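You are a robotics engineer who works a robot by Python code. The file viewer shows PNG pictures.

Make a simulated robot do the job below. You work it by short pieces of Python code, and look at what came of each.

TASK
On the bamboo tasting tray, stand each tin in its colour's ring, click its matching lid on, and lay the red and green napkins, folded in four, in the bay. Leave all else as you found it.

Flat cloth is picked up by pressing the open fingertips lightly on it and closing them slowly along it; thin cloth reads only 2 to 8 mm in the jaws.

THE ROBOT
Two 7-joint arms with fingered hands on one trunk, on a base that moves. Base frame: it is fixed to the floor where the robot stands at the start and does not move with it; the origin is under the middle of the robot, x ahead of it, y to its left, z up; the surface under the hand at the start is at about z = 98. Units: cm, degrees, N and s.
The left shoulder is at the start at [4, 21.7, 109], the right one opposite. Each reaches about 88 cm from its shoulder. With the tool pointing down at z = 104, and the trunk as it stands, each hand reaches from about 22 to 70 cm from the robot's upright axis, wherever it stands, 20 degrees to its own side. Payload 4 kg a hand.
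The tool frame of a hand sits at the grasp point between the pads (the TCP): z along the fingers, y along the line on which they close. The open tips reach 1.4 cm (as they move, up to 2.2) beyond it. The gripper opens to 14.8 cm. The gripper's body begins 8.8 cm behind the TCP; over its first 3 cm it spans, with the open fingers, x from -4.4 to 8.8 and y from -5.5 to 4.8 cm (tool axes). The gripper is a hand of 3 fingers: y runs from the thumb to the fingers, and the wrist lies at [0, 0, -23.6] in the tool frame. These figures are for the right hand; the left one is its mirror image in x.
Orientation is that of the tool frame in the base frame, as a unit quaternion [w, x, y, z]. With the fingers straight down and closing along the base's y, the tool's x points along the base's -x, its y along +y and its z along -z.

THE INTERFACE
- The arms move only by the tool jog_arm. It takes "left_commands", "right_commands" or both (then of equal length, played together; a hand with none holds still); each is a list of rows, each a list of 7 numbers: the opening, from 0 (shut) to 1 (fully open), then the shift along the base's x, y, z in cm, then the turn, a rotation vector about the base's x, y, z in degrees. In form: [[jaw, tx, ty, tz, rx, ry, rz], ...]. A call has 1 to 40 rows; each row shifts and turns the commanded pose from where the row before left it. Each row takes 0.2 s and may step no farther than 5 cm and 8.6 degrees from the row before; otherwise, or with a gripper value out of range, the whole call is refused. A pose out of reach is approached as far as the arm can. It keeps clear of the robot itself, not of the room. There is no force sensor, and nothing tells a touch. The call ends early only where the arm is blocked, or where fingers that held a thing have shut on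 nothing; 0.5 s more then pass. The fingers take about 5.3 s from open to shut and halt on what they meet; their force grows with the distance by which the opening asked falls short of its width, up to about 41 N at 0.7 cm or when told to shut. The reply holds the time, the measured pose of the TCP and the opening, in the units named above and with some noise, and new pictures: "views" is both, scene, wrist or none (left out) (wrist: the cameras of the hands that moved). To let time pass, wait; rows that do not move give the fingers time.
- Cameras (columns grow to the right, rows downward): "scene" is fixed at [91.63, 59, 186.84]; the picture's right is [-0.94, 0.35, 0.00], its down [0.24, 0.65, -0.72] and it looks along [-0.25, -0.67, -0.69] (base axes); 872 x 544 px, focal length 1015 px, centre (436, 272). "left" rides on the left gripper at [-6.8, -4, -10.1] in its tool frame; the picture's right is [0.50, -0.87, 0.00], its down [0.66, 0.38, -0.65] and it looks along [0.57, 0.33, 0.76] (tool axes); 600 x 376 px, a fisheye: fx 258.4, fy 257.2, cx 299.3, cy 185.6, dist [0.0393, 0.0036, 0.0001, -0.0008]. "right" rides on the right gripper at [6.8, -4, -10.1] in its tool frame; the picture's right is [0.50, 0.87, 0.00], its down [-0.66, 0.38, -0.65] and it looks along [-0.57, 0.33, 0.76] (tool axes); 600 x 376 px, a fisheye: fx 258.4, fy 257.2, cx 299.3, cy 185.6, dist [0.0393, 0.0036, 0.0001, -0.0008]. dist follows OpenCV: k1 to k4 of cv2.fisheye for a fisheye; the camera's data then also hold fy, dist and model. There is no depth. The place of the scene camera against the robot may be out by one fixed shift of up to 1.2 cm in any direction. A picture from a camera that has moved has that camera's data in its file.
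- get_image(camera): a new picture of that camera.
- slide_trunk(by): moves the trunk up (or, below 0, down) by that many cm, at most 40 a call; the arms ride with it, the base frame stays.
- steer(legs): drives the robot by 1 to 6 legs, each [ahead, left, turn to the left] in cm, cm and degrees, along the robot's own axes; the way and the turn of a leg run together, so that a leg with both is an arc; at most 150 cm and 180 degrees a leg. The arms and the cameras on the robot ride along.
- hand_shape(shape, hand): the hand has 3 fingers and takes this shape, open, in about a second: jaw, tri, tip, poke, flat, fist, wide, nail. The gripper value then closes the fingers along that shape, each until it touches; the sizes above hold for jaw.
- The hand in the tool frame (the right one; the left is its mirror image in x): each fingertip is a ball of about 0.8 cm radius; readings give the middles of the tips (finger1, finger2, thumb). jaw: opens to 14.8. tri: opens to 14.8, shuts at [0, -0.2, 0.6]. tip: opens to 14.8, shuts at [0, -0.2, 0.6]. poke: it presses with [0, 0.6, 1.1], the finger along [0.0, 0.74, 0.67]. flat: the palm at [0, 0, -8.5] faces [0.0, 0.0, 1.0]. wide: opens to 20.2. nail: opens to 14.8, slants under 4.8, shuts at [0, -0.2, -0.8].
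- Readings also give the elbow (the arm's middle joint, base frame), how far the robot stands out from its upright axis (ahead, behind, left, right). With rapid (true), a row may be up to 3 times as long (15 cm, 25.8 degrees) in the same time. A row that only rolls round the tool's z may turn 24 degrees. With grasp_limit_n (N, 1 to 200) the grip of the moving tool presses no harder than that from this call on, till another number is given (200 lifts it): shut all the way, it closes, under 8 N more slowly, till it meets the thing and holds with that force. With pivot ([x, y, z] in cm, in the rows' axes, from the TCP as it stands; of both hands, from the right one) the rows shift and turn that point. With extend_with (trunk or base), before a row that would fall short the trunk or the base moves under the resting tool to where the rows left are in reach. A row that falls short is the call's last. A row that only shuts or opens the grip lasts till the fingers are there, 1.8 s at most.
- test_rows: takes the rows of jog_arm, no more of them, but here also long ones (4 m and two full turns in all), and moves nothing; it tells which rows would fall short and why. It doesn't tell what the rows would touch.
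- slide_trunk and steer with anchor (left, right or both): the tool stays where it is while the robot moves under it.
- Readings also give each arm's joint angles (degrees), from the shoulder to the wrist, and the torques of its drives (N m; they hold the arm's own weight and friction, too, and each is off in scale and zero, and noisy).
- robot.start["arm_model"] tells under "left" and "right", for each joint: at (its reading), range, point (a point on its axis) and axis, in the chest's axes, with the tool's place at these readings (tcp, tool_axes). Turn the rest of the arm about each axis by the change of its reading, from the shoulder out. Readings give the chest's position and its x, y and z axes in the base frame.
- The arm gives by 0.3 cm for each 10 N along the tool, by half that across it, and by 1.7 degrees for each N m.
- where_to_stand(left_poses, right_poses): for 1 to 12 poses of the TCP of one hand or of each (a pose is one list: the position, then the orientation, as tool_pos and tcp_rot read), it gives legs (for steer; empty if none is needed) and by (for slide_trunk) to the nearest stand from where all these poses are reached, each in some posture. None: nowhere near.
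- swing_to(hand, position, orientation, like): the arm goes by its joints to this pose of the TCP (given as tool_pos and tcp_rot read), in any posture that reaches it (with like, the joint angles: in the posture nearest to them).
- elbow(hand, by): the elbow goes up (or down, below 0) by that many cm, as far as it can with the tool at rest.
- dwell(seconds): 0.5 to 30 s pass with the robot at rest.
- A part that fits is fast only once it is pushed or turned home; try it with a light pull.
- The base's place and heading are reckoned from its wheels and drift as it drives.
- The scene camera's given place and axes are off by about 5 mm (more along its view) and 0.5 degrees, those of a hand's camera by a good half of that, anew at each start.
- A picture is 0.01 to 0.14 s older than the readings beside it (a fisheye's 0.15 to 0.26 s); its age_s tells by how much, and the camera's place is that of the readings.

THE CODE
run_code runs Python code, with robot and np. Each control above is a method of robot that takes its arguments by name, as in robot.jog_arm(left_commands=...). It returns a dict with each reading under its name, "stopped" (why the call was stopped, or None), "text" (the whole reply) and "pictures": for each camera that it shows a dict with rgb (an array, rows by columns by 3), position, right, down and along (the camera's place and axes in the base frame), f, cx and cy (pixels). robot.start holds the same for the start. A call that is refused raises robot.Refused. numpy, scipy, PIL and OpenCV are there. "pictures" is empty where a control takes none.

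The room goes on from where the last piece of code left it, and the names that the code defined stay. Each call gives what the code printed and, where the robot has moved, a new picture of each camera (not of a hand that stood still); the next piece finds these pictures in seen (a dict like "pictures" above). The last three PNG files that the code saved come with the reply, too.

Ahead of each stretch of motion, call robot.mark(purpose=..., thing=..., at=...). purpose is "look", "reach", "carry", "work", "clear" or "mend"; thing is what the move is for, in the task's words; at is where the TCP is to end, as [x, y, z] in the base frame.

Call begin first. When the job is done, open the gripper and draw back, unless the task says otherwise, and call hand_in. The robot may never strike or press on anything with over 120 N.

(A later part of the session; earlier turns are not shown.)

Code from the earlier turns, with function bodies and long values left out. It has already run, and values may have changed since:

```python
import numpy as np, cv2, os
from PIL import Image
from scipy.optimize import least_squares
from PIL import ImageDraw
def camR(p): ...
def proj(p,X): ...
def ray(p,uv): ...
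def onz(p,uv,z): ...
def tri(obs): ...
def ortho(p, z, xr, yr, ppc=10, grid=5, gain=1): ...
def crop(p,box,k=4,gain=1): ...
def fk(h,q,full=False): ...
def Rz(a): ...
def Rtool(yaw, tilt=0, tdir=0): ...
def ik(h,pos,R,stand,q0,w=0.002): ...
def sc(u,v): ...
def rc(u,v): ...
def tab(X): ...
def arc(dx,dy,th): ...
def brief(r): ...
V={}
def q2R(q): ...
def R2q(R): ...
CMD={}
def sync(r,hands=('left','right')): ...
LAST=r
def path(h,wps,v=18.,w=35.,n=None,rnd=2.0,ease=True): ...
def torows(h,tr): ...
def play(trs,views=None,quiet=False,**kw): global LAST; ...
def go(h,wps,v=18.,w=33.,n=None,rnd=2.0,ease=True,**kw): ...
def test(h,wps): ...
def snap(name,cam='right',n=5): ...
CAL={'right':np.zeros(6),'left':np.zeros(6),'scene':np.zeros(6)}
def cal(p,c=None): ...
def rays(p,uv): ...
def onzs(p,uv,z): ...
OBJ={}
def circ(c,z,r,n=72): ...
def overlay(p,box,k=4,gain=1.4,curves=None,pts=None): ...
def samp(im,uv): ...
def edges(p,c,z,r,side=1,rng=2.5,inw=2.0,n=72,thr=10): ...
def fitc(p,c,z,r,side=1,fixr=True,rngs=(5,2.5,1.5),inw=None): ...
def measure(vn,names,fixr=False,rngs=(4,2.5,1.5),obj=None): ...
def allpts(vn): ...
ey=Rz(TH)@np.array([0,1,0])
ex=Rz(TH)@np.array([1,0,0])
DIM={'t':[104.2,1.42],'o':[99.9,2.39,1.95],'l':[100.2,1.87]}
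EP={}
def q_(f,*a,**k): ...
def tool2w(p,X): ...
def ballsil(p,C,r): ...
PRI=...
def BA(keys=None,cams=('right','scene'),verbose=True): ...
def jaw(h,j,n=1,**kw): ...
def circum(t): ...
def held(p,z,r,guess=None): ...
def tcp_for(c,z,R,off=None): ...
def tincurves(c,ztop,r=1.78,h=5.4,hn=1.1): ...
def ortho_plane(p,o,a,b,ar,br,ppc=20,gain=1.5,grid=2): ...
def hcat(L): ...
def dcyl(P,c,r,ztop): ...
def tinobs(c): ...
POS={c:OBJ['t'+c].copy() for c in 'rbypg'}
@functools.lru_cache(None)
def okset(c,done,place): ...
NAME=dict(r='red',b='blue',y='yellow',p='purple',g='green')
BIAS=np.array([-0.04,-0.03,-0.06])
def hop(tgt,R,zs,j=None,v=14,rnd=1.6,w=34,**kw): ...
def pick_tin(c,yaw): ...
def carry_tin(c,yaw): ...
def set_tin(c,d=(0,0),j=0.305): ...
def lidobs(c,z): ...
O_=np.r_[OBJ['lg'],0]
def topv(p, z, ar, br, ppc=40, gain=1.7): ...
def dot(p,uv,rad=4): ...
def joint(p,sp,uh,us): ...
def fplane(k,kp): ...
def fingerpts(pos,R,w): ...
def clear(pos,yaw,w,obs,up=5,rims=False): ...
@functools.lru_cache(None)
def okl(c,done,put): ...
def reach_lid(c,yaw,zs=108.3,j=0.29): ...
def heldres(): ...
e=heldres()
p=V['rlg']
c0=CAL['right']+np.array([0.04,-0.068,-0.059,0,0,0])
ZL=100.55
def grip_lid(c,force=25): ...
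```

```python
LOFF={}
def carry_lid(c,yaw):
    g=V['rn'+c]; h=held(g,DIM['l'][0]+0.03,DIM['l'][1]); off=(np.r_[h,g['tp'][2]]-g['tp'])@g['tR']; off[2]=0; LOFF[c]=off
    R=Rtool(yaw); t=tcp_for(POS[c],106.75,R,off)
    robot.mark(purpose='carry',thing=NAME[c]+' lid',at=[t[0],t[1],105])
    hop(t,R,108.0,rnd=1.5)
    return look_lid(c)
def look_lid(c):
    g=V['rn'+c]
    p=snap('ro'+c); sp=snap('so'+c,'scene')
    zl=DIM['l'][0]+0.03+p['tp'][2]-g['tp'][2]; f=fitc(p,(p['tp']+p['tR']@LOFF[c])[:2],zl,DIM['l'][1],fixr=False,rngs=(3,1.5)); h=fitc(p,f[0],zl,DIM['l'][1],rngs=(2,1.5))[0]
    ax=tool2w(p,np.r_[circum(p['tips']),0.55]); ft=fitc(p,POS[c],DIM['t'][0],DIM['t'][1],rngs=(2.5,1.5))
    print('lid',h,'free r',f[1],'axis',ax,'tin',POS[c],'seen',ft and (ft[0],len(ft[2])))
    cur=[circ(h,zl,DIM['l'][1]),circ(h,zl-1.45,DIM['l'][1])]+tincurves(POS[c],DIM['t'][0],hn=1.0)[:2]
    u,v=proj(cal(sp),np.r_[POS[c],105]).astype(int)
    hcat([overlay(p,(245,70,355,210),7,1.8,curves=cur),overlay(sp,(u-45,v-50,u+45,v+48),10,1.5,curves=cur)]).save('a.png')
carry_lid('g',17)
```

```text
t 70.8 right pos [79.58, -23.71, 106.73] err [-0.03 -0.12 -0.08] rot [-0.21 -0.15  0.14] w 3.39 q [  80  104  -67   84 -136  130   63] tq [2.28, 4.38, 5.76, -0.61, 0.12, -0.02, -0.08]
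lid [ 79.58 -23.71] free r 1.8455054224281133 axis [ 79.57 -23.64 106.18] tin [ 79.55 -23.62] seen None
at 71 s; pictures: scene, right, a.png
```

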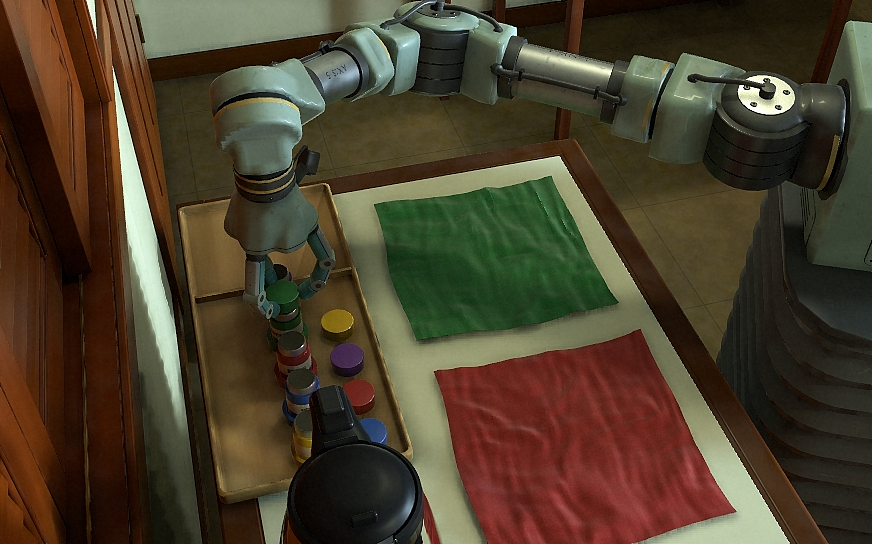

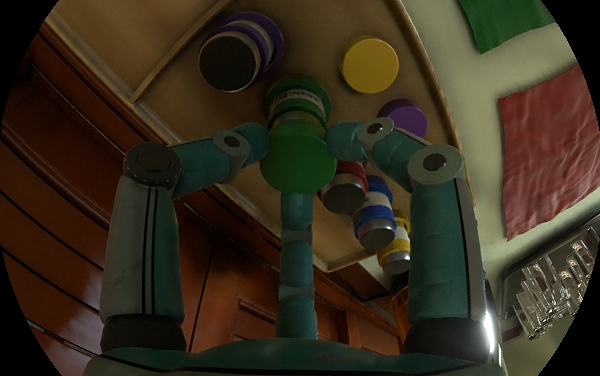

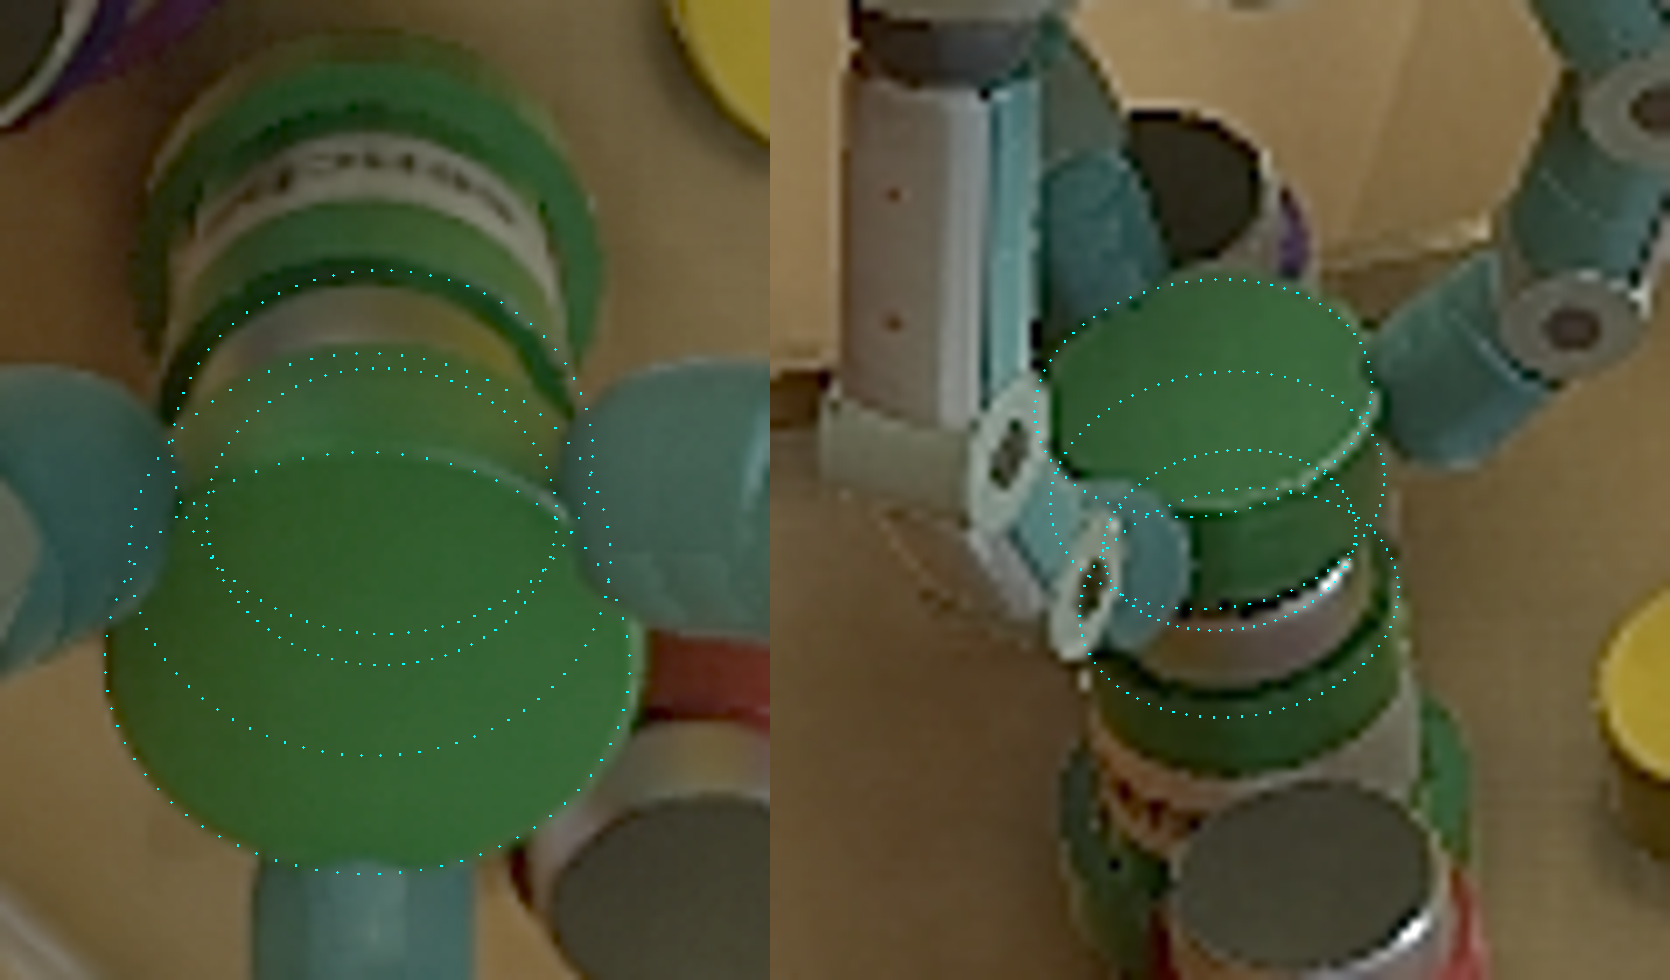

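```python
def arcedges(p,c,z,r,half=62,rng=3,n=41):
    q=cal(p); im=255*(p['rgb'].astype(float)/255)**0.7
    d=q['position'][:2]-c; a=np.arctan2(d[1],d[0])+np.radians(np.linspace(-half,half,n))
    X=np.stack([c[0]+r*np.cos(a),c[1]+r*np.sin(a),np.full(n,z)],1); U=proj(q,X)
    Tn=np.gradient(U,axis=0); Tn/=np.linalg.norm(Tn,axis=1)[:,None]; N=np.stack([Tn[:,1],-Tn[:,0]],1)
    ts=np.arange(-rng-1.5,rng+1.51,0.25); G=U[:,None]+ts[None,:,None]*N[:,None]
    C=(samp(im,G)*2+samp(im,G+0.7*Tn[:,None])+samp(im,G-0.7*Tn[:,None]))/4; out=[]
    for i in range(n):
        g=np.linalg.norm(C[i,4:]-C[i,:-4],axis=1); tt=ts[2:-2]; k=g.argmax()
        if g[k]<5 or abs(tt[k])>rng: continue
        w=np.clip(g[max(0,k-4):k+5]-0.6*g[k],0,None); out.append(U[i]+(w*tt[max(0,k-4):k+5]).sum()/w.sum()*N[i])
    return np.array(out).reshape(-1,2)
def arcz(p,c,z,r,rngs=(4,2)):
    for rg in rngs:
        E=arcedges(p,c,z,r,rng=rg); z=least_squares(lambda x:np.linalg.norm(onzs(cal(p),E,x[0])[:,:2]-c,axis=1)-r,[z],loss='cauchy',f_scale=0.04).x[0]
    return z,len(E)
def arcc(p,c,zr,rngs=(3.5,2,1.5)):
    c=np.array(c,float)
    for rg in rngs:
        W=[(onzs(cal(p),arcedges(p,c,z,r,rng=rg),z)[:,:2],r) for z,r in zr]
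        f=lambda x:np.concatenate([np.linalg.norm(w-x,axis=1)-r for w,r in W]); c=least_squares(f,c,loss='cauchy',f_scale=0.04).x
    return c,len(f(c)),np.median(abs(f(c)))
for c,k in (('r','r9'),('b','rsb'),('g','rsg'),('y','rsy'),('p','rsp')):
    print(c,[arcz(V[k],POS[c],z,r) for z,r in ((100.8,1.79),(102.4,1.79),(103.53,1.5))])
p=V['rlg'];h=fitc(p,OBJ['lg'],DIM['l'][0],DIM['l'][1],rngs=(2,1.5))[0]; print(arcz(p,h,99,1.87))
p=V['rpb'];h=fitc(p,OBJ['lp'],DIM['l'][0],DIM['l'][1],rngs=(2,1.5))[0]; print(arcz(p,h,99,1.87))
```

```text
r [(np.float64(100.68148345718504), 38), (np.float64(102.35779569180289), 38), (np.float64(103.57993547960552), 41)]
b [(np.float64(100.66911386361743), 38), (np.float64(102.33669457176883), 34), (np.float64(103.5738170884246), 41)]
g [(np.float64(100.72689150156512), 39), (np.float64(102.35908471515911), 39), (np.float64(103.56221212104958), 36)]
y [(np.float64(100.67282121971206), 34), (np.float64(102.35083622366801), 34), (np.float64(103.57975105884158), 41)]
p [(np.float64(100.64004906967207), 35), (np.float64(102.31564515864432), 37), (np.float64(103.54104159486224), 41)]
(np.float64(98.89750303181623), 38)
(np.float64(98.98506112846245), 40)
at 71 s; pictures: none, as the robot has not moved
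```

```python
TARC=[(100.68,1.79),(102.35,1.79),(103.57,1.5)]; LH=1.52
def lid_err(c):
    g=V['rn'+c];p=V['ro'+c]; zl=DIM['l'][0]+0.03+p['tp'][2]-g['tp'][2]
    h=fitc(p,(p['tp']+p['tR']@LOFF[c])[:2],zl,DIM['l'][1],rngs=(3,2,1.5))[0]
    b=arcc(p,h,[(zl-LH,1.87)],rngs=(2.5,1.5)); t=arcc(p,POS[c],TARC)
    print('lid top',h,'lid foot',b,'tin',t,[arcc(p,t[0],[a],rngs=(1.5,))[0] for a in TARC]); return t[0]-(h+b[0])/2
d=lid_err('g');print(d)
```

```text
lid top [ 79.58 -23.71] lid foot (array([ 79.55, -23.72]), 32, np.float64(0.009119224743674437)) tin (array([ 79.54, -23.84]), 109, np.float64(0.009409482072220587)) [array([ 79.54, -23.84]), array([ 79.55, -23.84]), array([ 79.54, -23.85])]
[-0.02 -0.12]
at 71 s; pictures: none, as the robot has not moved
```

```python
robot.mark(purpose='work',thing='green lid',at=[79.56,-23.83,105])
p0=CMD['right'][0]
go('right',[((p0[0]+d[0],p0[1]+d[1],p0[2]-0.35),),((p0[0]+d[0],p0[1]+d[1],105.0),)],v=3,rnd=0.2)
def seat(c,name='rq'):
    p=snap(name+c); sp=snap('sq'+c,'scene'); t=arcc(p,POS[c],TARC[:2])
    zl=DIM['l'][0]+0.03+p['tp'][2]-V['rn'+c]['tp'][2]
    E=fitc(p,t[0],zl,DIM['l'][1],rngs=(4,2,1.5))
    x=least_squares(lambda x:np.linalg.norm(onzs(cal(p),E[2],x[0])[:,:2]-t[0],axis=1)-DIM['l'][1],[zl],loss='cauchy',f_scale=0.04).x[0]
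    print('tin',t[0],'lid top z if coaxial %.2f'%x,'in-hand z %.2f'%zl,'centre at in-hand z',E[0],'tips',p['tips'])
    cur=[circ(t[0],x,DIM['l'][1]),circ(t[0],103.53,1.8)]
    u,v=proj(cal(sp),np.r_[POS[c],104]).astype(int)
    hcat([overlay(p,(245,70,355,210),7,1.8,curves=cur),overlay(sp,(u-45,v-50,u+45,v+48),10,1.5,curves=[])]).save('a.png')
    return x
seat('g')
```

```text
t 72.2 right pos [79.56, -23.81, 105.13] err [-0.03 -0.09  0.13] rot [-0.08 -0.24  0.14] w 3.39 q [  82  105  -72   85 -133  125   66] tq [0.75, 2.95, 4.88, -0.89, 0.19, 0.28, -0.13]
tin [ 79.53 -23.81] lid top z if coaxial 105.20 in-hand z 105.11 centre at in-hand z [ 79.58 -23.75] tips [[2.08, 1.2, 0.51], [-2.0, 1.15, 0.5], [-0.01, -2.3, 0.46]]
at 72 s; pictures: scene, right, a.png
```

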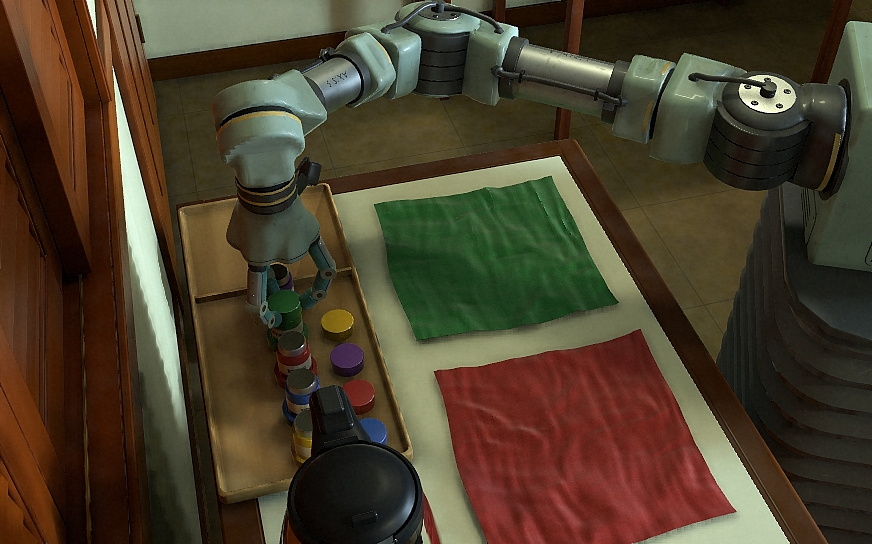

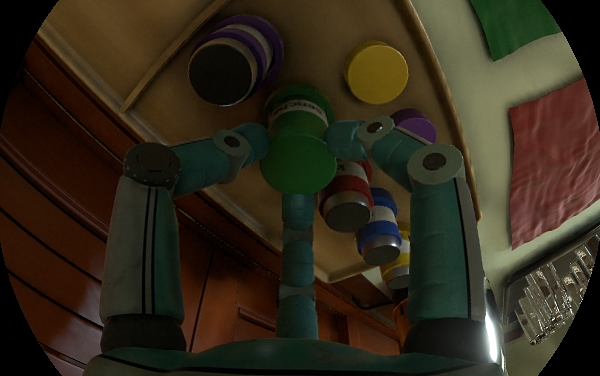

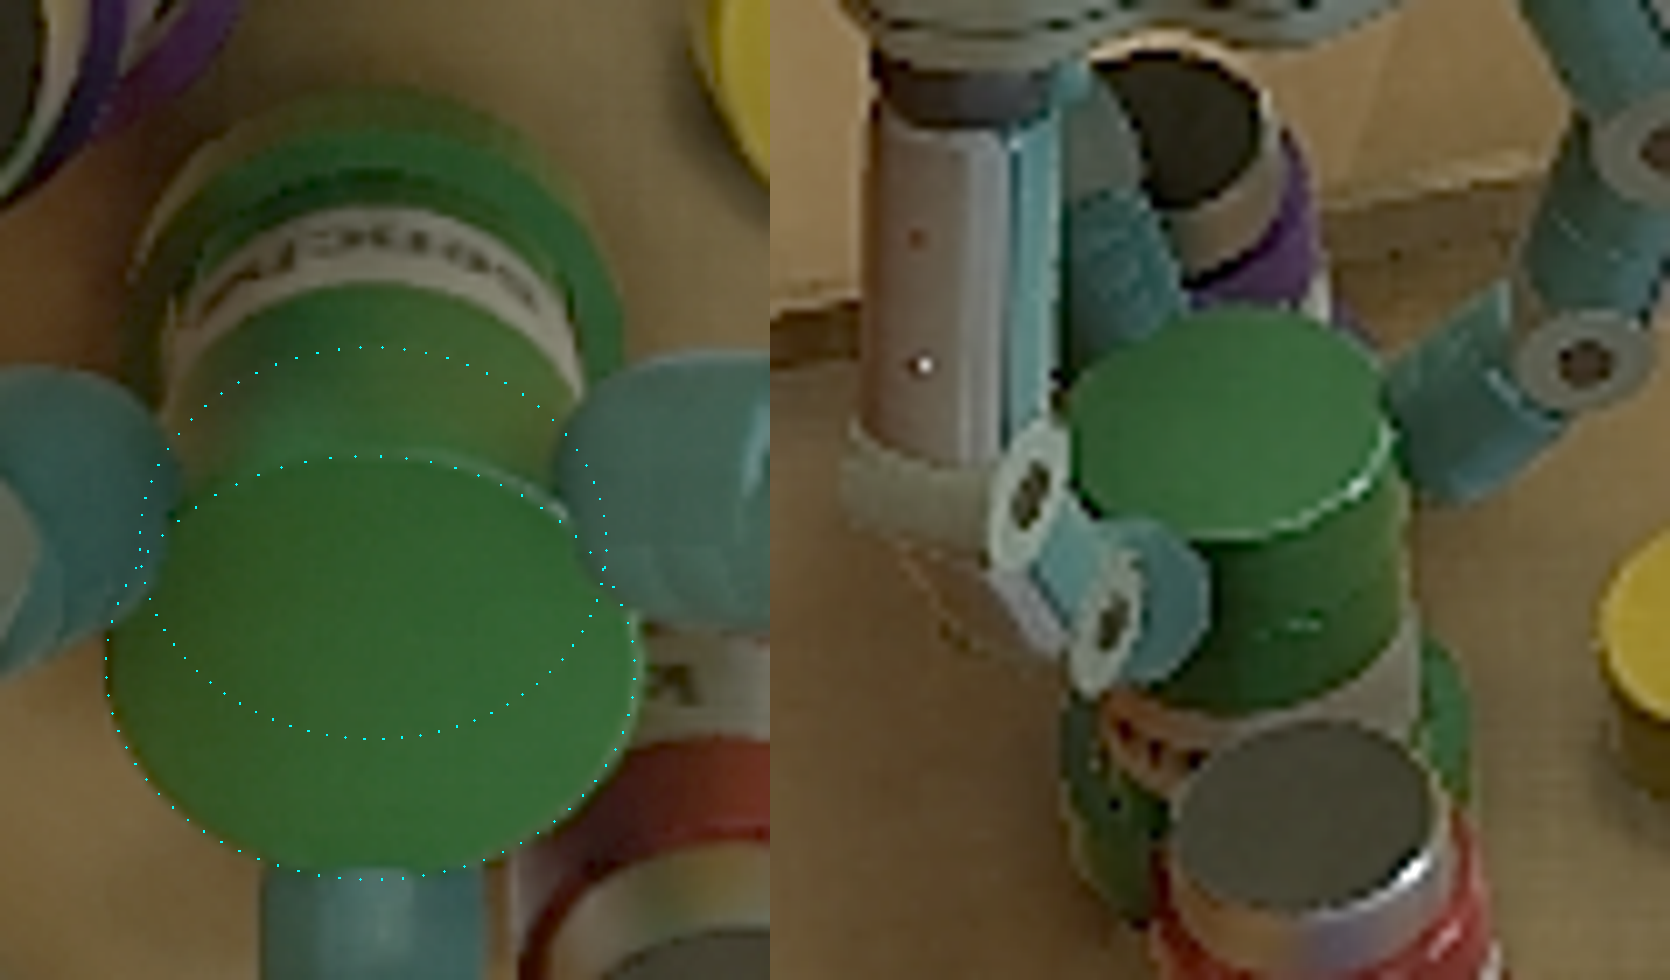

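```python
p0=CMD['right'][0]
go('right',[((p0[0],p0[1],104.35),)],n=3)
seat('g')
```

```text
t 73.4 right pos [79.6, -23.83, 104.37] err [ 0.01 -0.11  0.02] rot [-0.1  -0.13  0.14] w 3.39 q [  82  105  -73   85 -132  123   67] tq [1.14, 3.3, 4.96, -0.28, 0.06, 0.06, -0.05]
Traceback (most recent call last):
  File "code42", line 4, in <module>
    seat('g')
    ~~~~^^^^^
  File "code41", line 9, in seat
    x=least_squares(lambda x:np.linalg.norm(onzs(cal(p),E[2],x[0])[:,:2]-t[0],axis=1)-DIM['l'][1],[zl],loss='cauchy',f_scale=0.04).x[0]
      ~~~~~~~~~~~~~^^^^^^^^^^^^^^^^^^^^^^^^^^^^^^^^^^^^^^^^^^^^^^^^^^^^^^^^^^^^^^^^^^^^^^^^^^^^^^^^^^^^^^^^^^^^^^^^^^^^^^^^^^^^^^^
  File "code41", line 9, in <lambda>
    x=least_squares(lambda x:np.linalg.norm(onzs(cal(p),E[2],x[0])[:,:2]-t[0],axis=1)-DIM['l'][1],[zl],loss='cauchy',f_scale=0.04).x[0]
                                                        ~^^^
TypeError: 'NoneType' object is not subscriptable
at 73 s; pictures: scene, right
```

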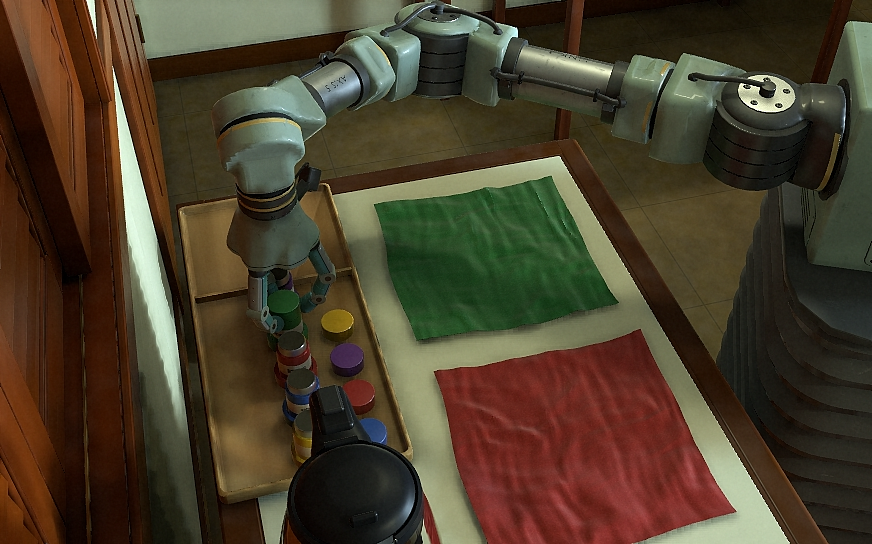

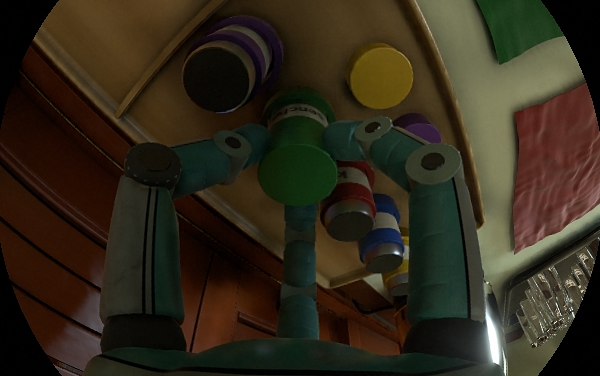

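```python
def lidz(p,c,z0=105.15):
    t=arcc(p,POS[c],TARC[:2]); best=None
    for zl in (z0,z0+0.3,z0-0.3):
        E=fitc(p,t[0],zl,DIM['l'][1],rngs=(3,2,1.5))
        if E and (best is None or len(E[2])>len(best[2])): best=E
    x=least_squares(lambda x:np.linalg.norm(onzs(cal(p),best[2],x[0])[:,:2]-t[0],axis=1)-DIM['l'][1],[z0],loss='cauchy',f_scale=0.04).x[0]
    return x,t[0],len(best[2])
def seat(c,name='rq'):
    p=snap(name+c); sp=snap('sq'+c,'scene'); x,t,n=lidz(p,c)
    print('tin',t,'lid top z if coaxial %.2f'%x,n,'tips',p['tips'])
    cur=[circ(t,x,DIM['l'][1]),circ(t,103.53,1.8)]
    u,v=proj(cal(sp),np.r_[POS[c],104]).astype(int)
    hcat([overlay(p,(245,70,355,210),7,1.8,curves=cur),overlay(sp,(u-45,v-50,u+45,v+48),10,1.5,curves=[])]).save('a.png')
    return x
seat('g')
```

```text
tin [ 79.53 -23.84] lid top z if coaxial 105.27 51 tips [[2.09, 1.0, 0.42], [-1.93, 1.46, 0.51], [-0.01, -2.24, 0.42]]
at 73 s; pictures: a.png
```

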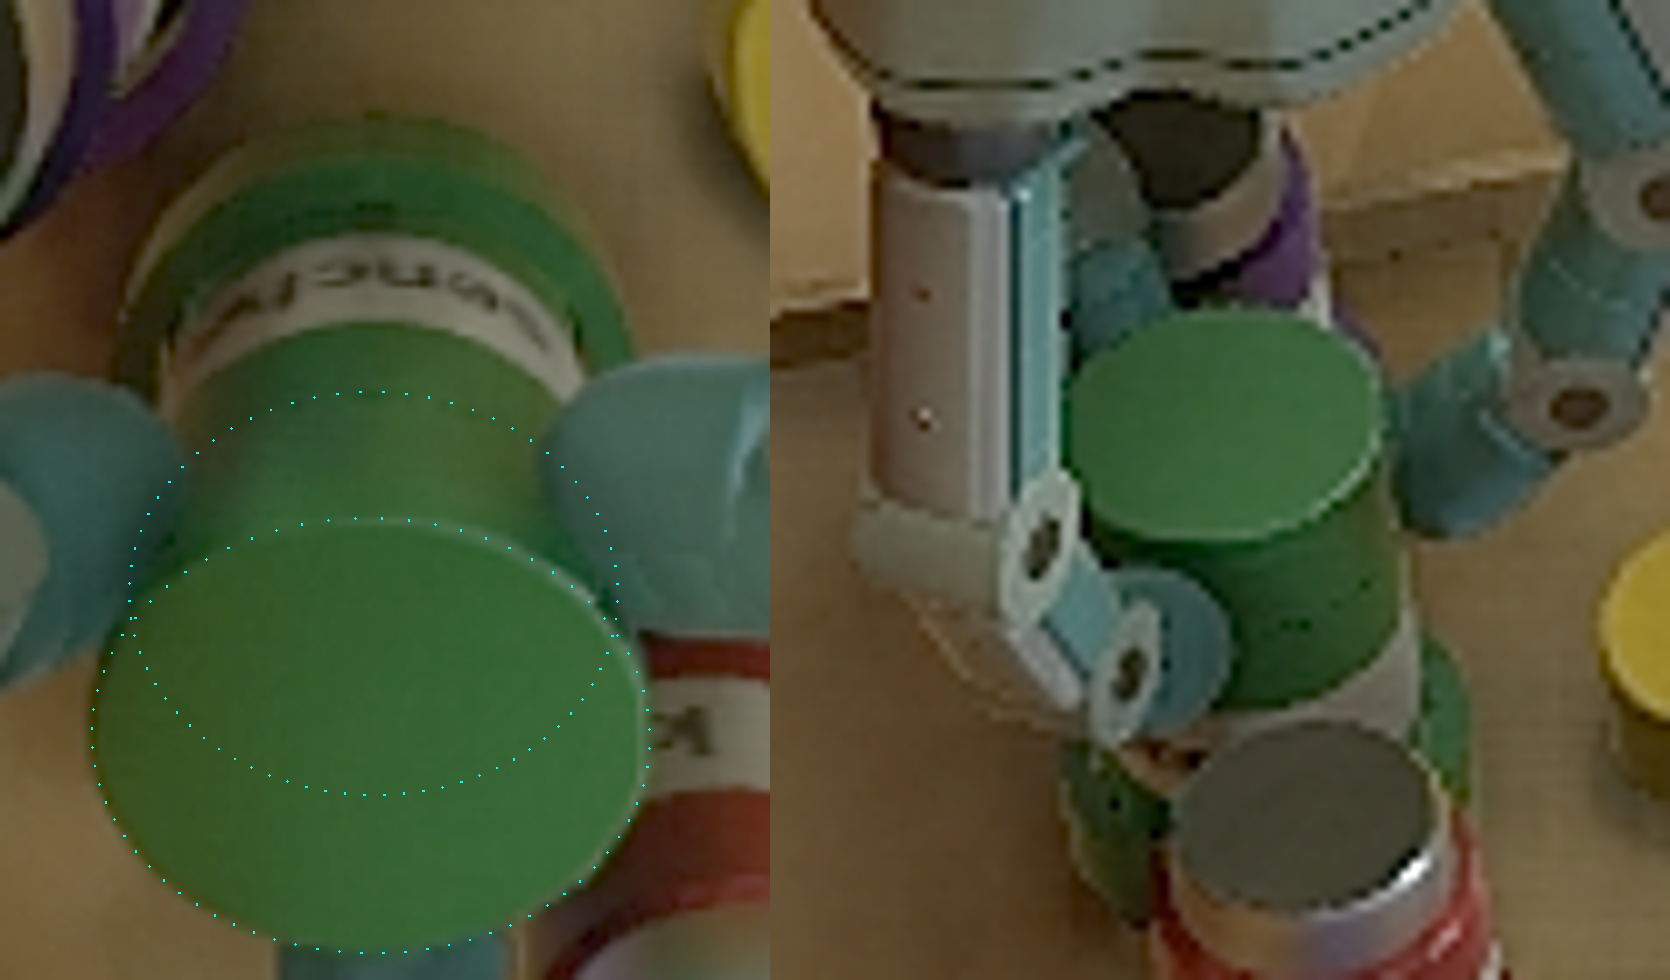

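```python
robot.mark(purpose='work',thing='green lid',at=[79.55,-23.83,106])
jaw('right',0.285,1)
p0=CMD['right'][0]; c=np.array([79.55+0.02,-23.83+0.1])
go('right',[((c[0],c[1],107.15),)],v=8)
x=seat('g','rt')
jaw('right',0.0,1,grasp_limit_n=200); print(LAST['right_fingertips'])
go('right',[((c[0],c[1],105.9),)],v=3); print(LAST['right_fingertips'])
x=seat('g')
```

```text
t 74.8 right pos [79.55, -23.81, 104.29] err [-0.04 -0.09 -0.06] rot [-0.21 -0.15  0.14] w 4.34 q [  83  105  -74   85 -132  123   68] tq [1.59, 3.24, 6.24, -0.84, 0.12, 0.06, -0.13]
t 76.0 right pos [79.48, -23.83, 107.09] err [-0.09 -0.1  -0.06] rot [-0.21 -0.15  0.25] w 4.13 q [  82  104  -68   84 -138  131   62] tq [1.45, 3.94, 6.46, -0.17, 0.03, 0.17, -0.1]
tin [ 79.5  -23.78] lid top z if coaxial 105.33 55 tips [[2.48, 1.43, 0.62], [-2.5, 1.54, 0.59], [-0.01, -2.91, 0.55]]
t 77.8 right pos [79.47, -23.85, 107.09] err [-0.1  -0.12 -0.06] rot [-0.21 -0.15  0.14] w 0.0 q [  82  104  -68   84 -138  131   62] tq [1.88, 3.32, 6.16, -0.55, 0.12, 0.07, -0.08]
[[0.68, 0.39, 0.77], [-0.7, 0.42, 0.61], [-0.05, -0.65, 0.55]]
t 79.0 right pos [79.4, -23.85, 106.41] err [-0.17 -0.12  0.51] rot [ 0.05 -0.34  0.02] w 0.0 q [  83  104  -70   84 -136  129   64] tq [-0.76, 0.72, 2.53, -0.81, 0.12, -0.22, -0.14]
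[[0.45, 0.34, 0.55], [-0.52, 0.35, 0.48], [0.02, -0.4, 0.47]]
tin [ 79.51 -23.88] lid top z if coaxial 105.12 12 tips [[0.45, 0.34, 0.55], [-0.52, 0.35, 0.48], [0.02, -0.4, 0.47]]
at 79 s; pictures: scene, right, a.png
```

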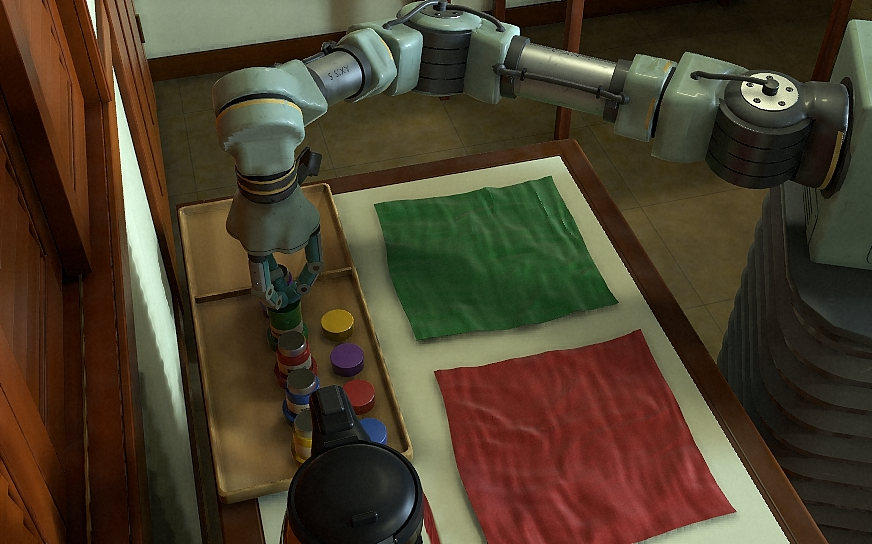

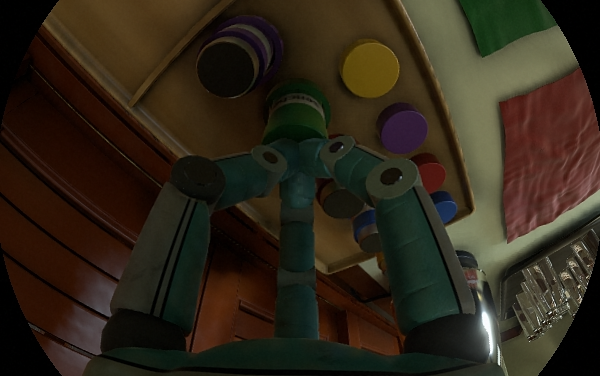

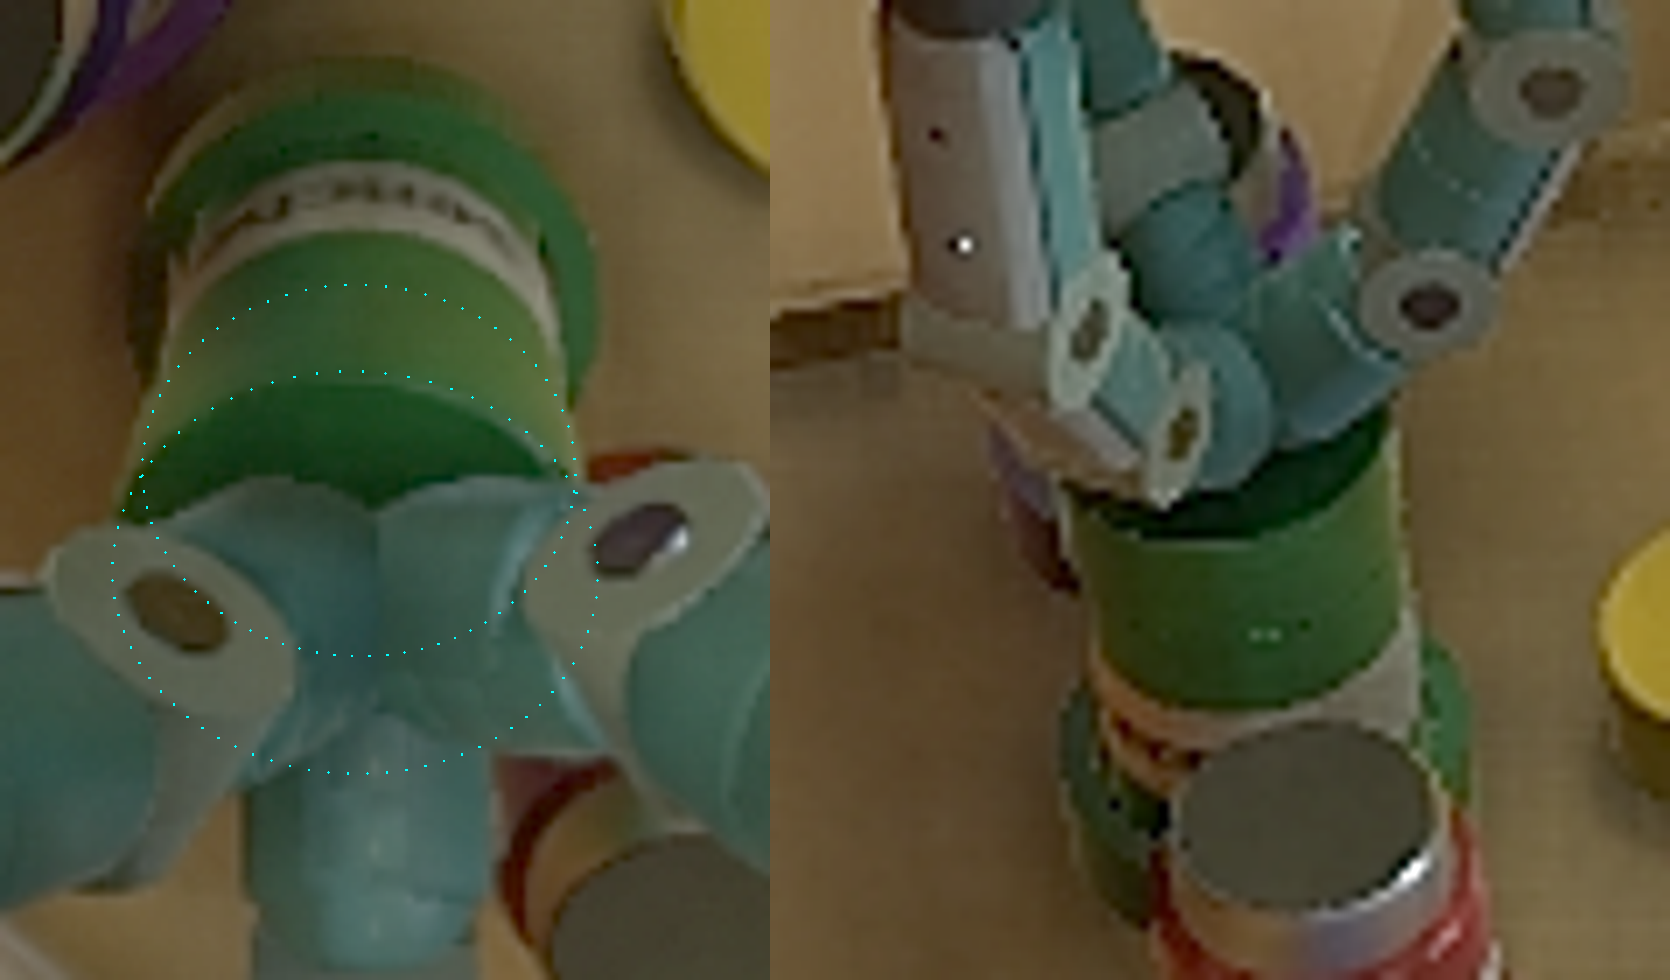

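```python
def force(h,r,tq0):
    q=np.array(r[h+'_joint angles']); J=np.array([(fk(h,q+0.01*np.eye(7)[i])[0]-fk(h,q)[0])/np.radians(0.01)/100 for i in range(7)])
    A=np.array(r['chest axes']); J=J@A; dt=np.array(r[h+'_joint torques'])-tq0
    return -(J[:,2]@dt)/(J[:,2]@J[:,2]),J[:,2]
TQ0=np.array([1.66,3.6,6.3,-0.4,0.08,0.12,-0.09]); print(force('right',LAST,TQ0))
def lidz2(p,c):
    t=arcc(p,POS[c],TARC[:2])[0]; z=105.2
    for rg in (3,1.5):
        E=arcedges(p,t,z,1.85,half=35,rng=rg); z=least_squares(lambda x:np.linalg.norm(onzs(cal(p),E,x[0])[:,:2]-t,axis=1)-1.85,[z],loss='cauchy',f_scale=0.04).x[0]
    return round(z,2),t,len(E)
print(lidz2(V['rtg'],'g'),lidz2(V['rqg'],'g'))
```

```text
(np.float64(13.77224647134871), array([ 0.19,  0.06,  0.3 ,  0.  , -0.  , -0.  ,  0.  ]))
(np.float64(105.4), array([ 79.5 , -23.78]), 30) (np.float64(105.33), array([ 79.51, -23.88]), 35)
at 79 s; pictures: none, as the robot has not moved
```

```python
p0=CMD['right'][0]
go('right',[((p0[0]+0.05,p0[1],105.35),)],n=3); print(LAST['right_fingertips'],force('right',LAST,TQ0)[0])
x=seat('g'); print(lidz2(V['rqg'],'g'))
```

```text
t 79.8 right pos [79.39, -23.81, 106.37] err [-0.23 -0.08  1.02] rot [-0.03 -0.58  0.02] w 0.0 q [  83  104  -70   84 -136  128   64] tq [-1.48, -0.24, -0.76, 0.18, 0.7, -0.12, -0.04]
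[[0.45, 0.34, 0.55], [-0.52, 0.35, 0.48], [0.02, -0.4, 0.47]] 22.854271841046863
tin [ 79.49 -23.82] lid top z if coaxial 105.67 10 tips [[0.45, 0.34, 0.55], [-0.52, 0.35, 0.48], [0.02, -0.4, 0.47]]
(np.float64(105.38), array([ 79.49, -23.82]), 41)
at 80 s; pictures: scene, a.png
```

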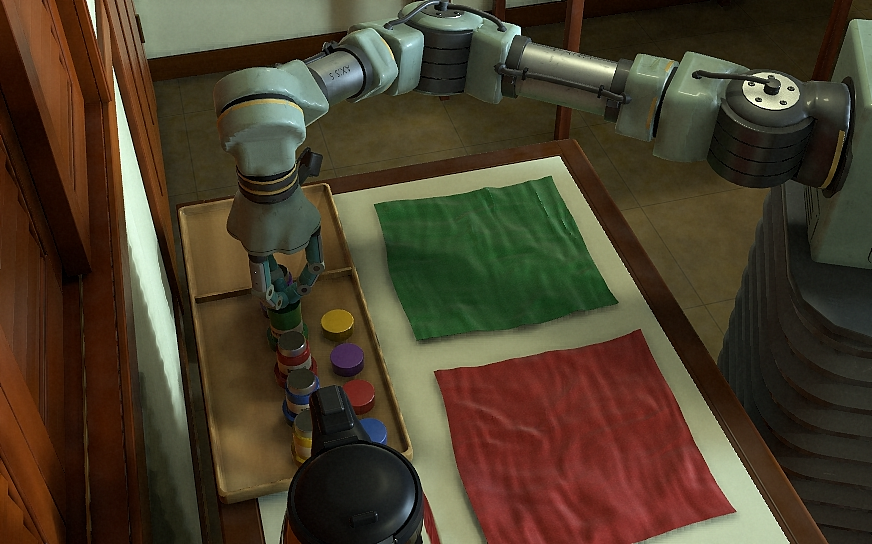

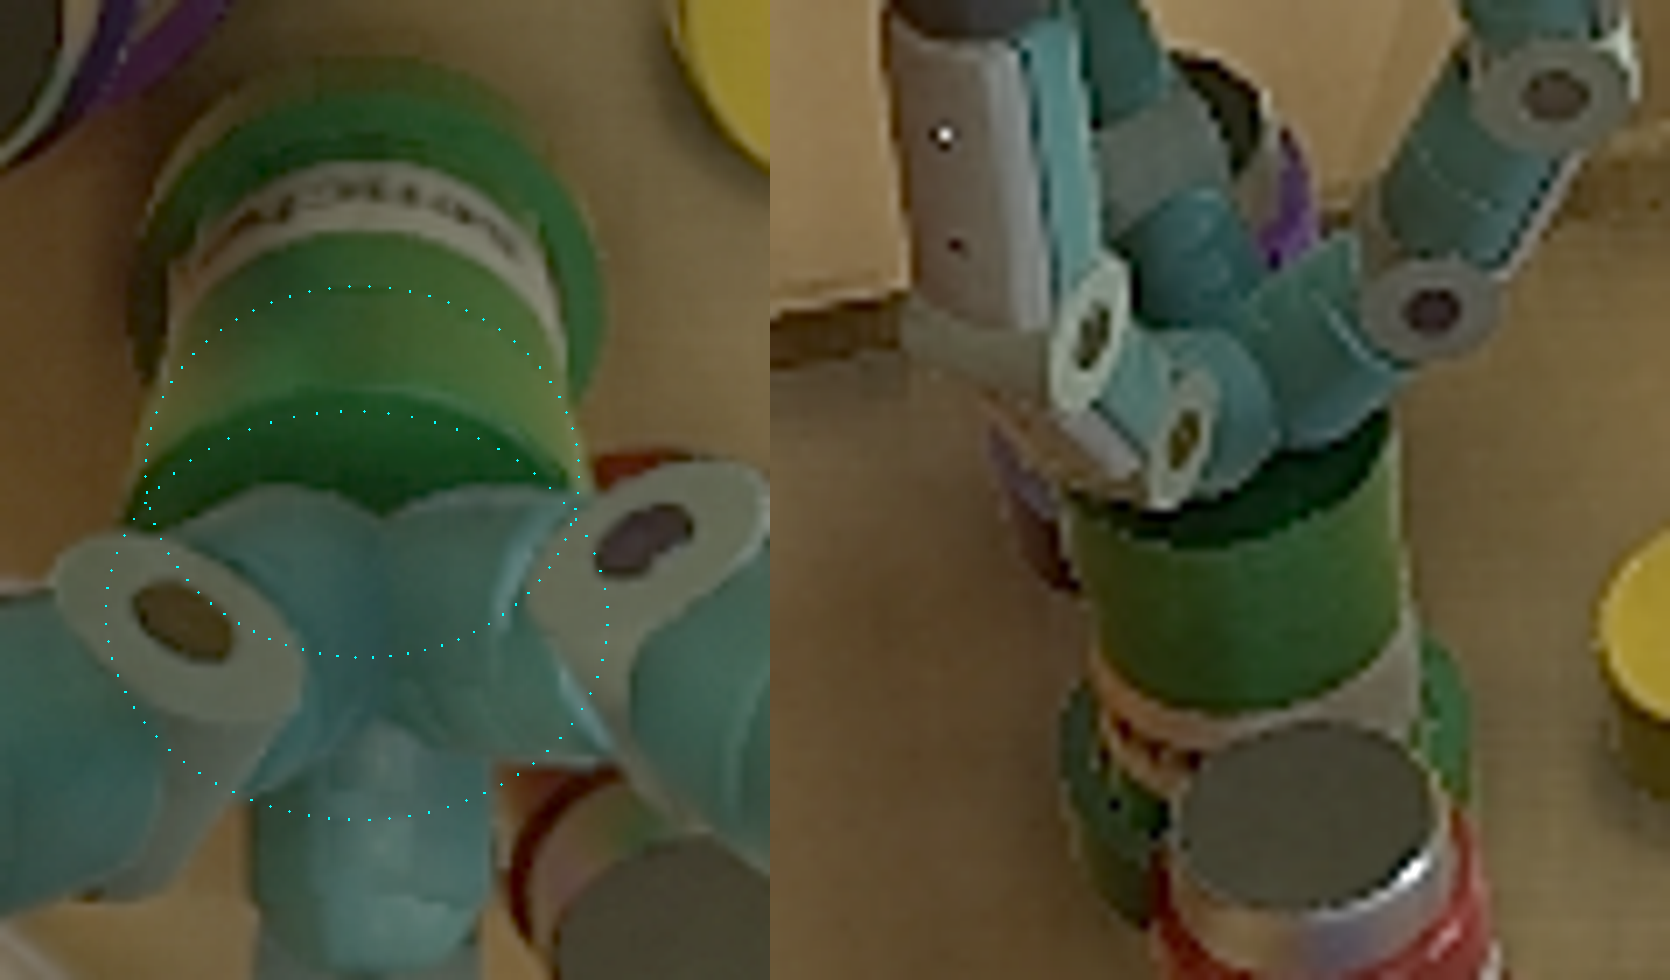

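```python
def scene_h(sp,c0,zl0=105.2):
    q=cal(sp); d=q['position'][:2]-c0; a0=np.arctan2(d[1],d[0])
    zs=np.arange(101.2,106.2,0.05); prof=[]
    for z in zs:
        a=a0+np.radians(np.linspace(-25,35,25)); X=np.stack([c0[0]+1.82*np.cos(a),c0[1]+1.82*np.sin(a),np.full(25,z)],1)
        prof.append(samp(sp['rgb'].astype(float),proj(q,X)).mean(0))
    return zs,np.array(prof)
import matplotlib; matplotlib.use('Agg'); import matplotlib.pyplot as plt
snap('sx','scene',n=12); snap('rx',n=12)
fig,ax=plt.subplots(2,2,figsize=(13,8))
for a,k in zip(ax.flat,('sx','s10','rx','rtg')):
    zs,pr=scene_h(V[k],np.array([79.52,-23.82]))
    for j,cc in enumerate('rgb'): a.plot(zs,pr[:,j],cc)
    a.set_title(k);a.grid(True);a.set_xticks(np.arange(101.5,106.1,0.5))
plt.savefig('a.png')
```

```text
Traceback (most recent call last):
  File "code47", line 9, in <module>
    import matplotlib; matplotlib.use('Agg'); import matplotlib.pyplot as plt
    ^^^^^^^^^^^^^^^^^
ModuleNotFoundError: No module named 'matplotlib'
at 80 s; pictures: none, as the robot has not moved
```

```python
snap('sx','scene',n=12); snap('rx',n=12)
def unwrap(p,c0,r=1.82,z0=100,z1=106.5,ppc=100,gain=1.8):
    q=cal(p); d=q['position'][:2]-c0; a0=np.arctan2(d[1],d[0])
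    Z,A=np.meshgrid(np.arange(z1,z0,-1/ppc),a0+np.radians(np.linspace(-70,70,300)),indexing='ij')
    uv=proj(q,np.stack([c0[0]+r*np.cos(A),c0[1]+r*np.sin(A),Z],-1)).astype(np.float32)
    im=cv2.remap(p['rgb'],uv[...,0],uv[...,1],cv2.INTER_CUBIC); I=Image.fromarray(np.clip(255*(im/255.)**(1/gain),0,255).astype(np.uint8));D=ImageDraw.Draw(I,'RGBA')
    for z in np.arange(np.ceil(z0),z1,0.5): D.line([(0,(z1-z)*ppc),(40,(z1-z)*ppc)],fill=(255,255,255,200));D.line([(140,(z1-z)*ppc),(160,(z1-z)*ppc)],fill=(255,255,255,200));D.text((2,(z1-z)*ppc),'%g'%z,fill=(0,255,255))
    return I
c0=np.array([79.52,-23.82])
hcat([unwrap(V[k],c0) for k in ('sx','s10','rx','rtg','rog')]).save('a.png')
```

```text
at 80 s; pictures: a.png
```

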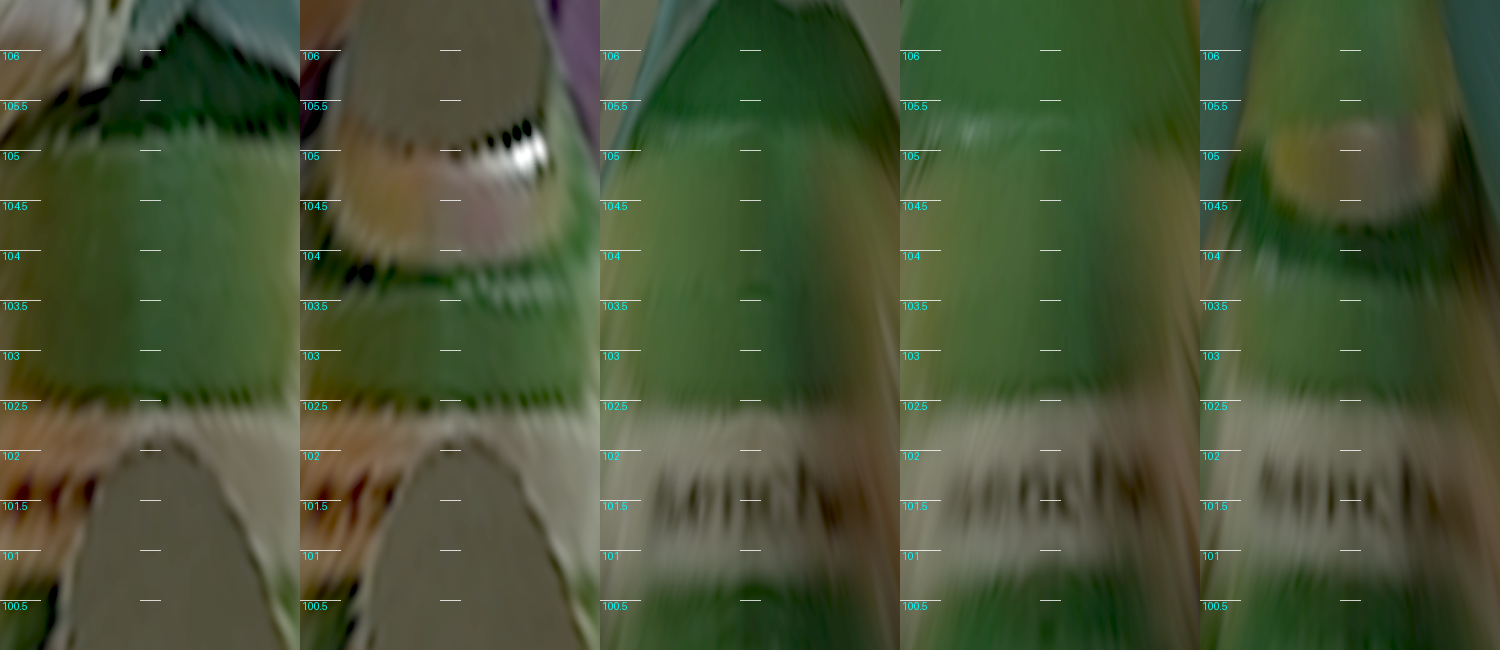

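```python
p0=CMD['right'][0]
go('right',[((p0[0]+0.08,p0[1],104.85),)],n=3); print(LAST['right_fingertips'],force('right',LAST,TQ0)[0])
snap('rx2');snap('sx2','scene')
c=np.array([79.55+0.04,-23.83+0.06])
go('right',[((c[0],c[1],107.1),)],v=6)
jaw('right',0.29,1)
snap('rx3');snap('sx3','scene'); print(lidz2(V['rx3'],'g'),lidz(V['rx3'],'g'))
hcat([unwrap(V[k],c0) for k in ('sx','sx2','sx3','rx','rx2','rx3')]).save('a.png')
```

```text
t 80.6 right pos [79.36, -23.82, 106.28] err [-0.34 -0.09  1.43] rot [ 0.01 -0.81 -0.09] w 0.0 q [  83  104  -71   84 -135  127   64] tq [-3.13, -2.41, -3.51, -0.19, 1.1, 0.09, -0.05]
[[0.45, 0.34, 0.55], [-0.5, 0.32, 0.57], [0.02, -0.4, 0.47]] 32.66725456740099
t 81.9 right pos [79.49, -23.84, 107.07] err [-0.1  -0.07 -0.03] rot [-0.21 -0.15  0.14] w 0.0 q [  81  104  -67   84 -137  130   63] tq [2.05, 3.39, 5.94, -0.86, 0.23, -0.04, -0.12]
t 83.3 right pos [79.51, -23.86, 107.02] err [-0.08 -0.09 -0.08] rot [-0.21 -0.15  0.14] w 4.44 q [  81  104  -67   84 -137  130   63] tq [1.82, 3.77, 6.2, -0.61, 0.14, 0.04, -0.09]
(np.float64(105.28), array([ 79.54, -23.82]), 31) (np.float64(105.16347231625222), array([ 79.54, -23.82]), 60)
at 83 s; pictures: scene, right, a.png
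```

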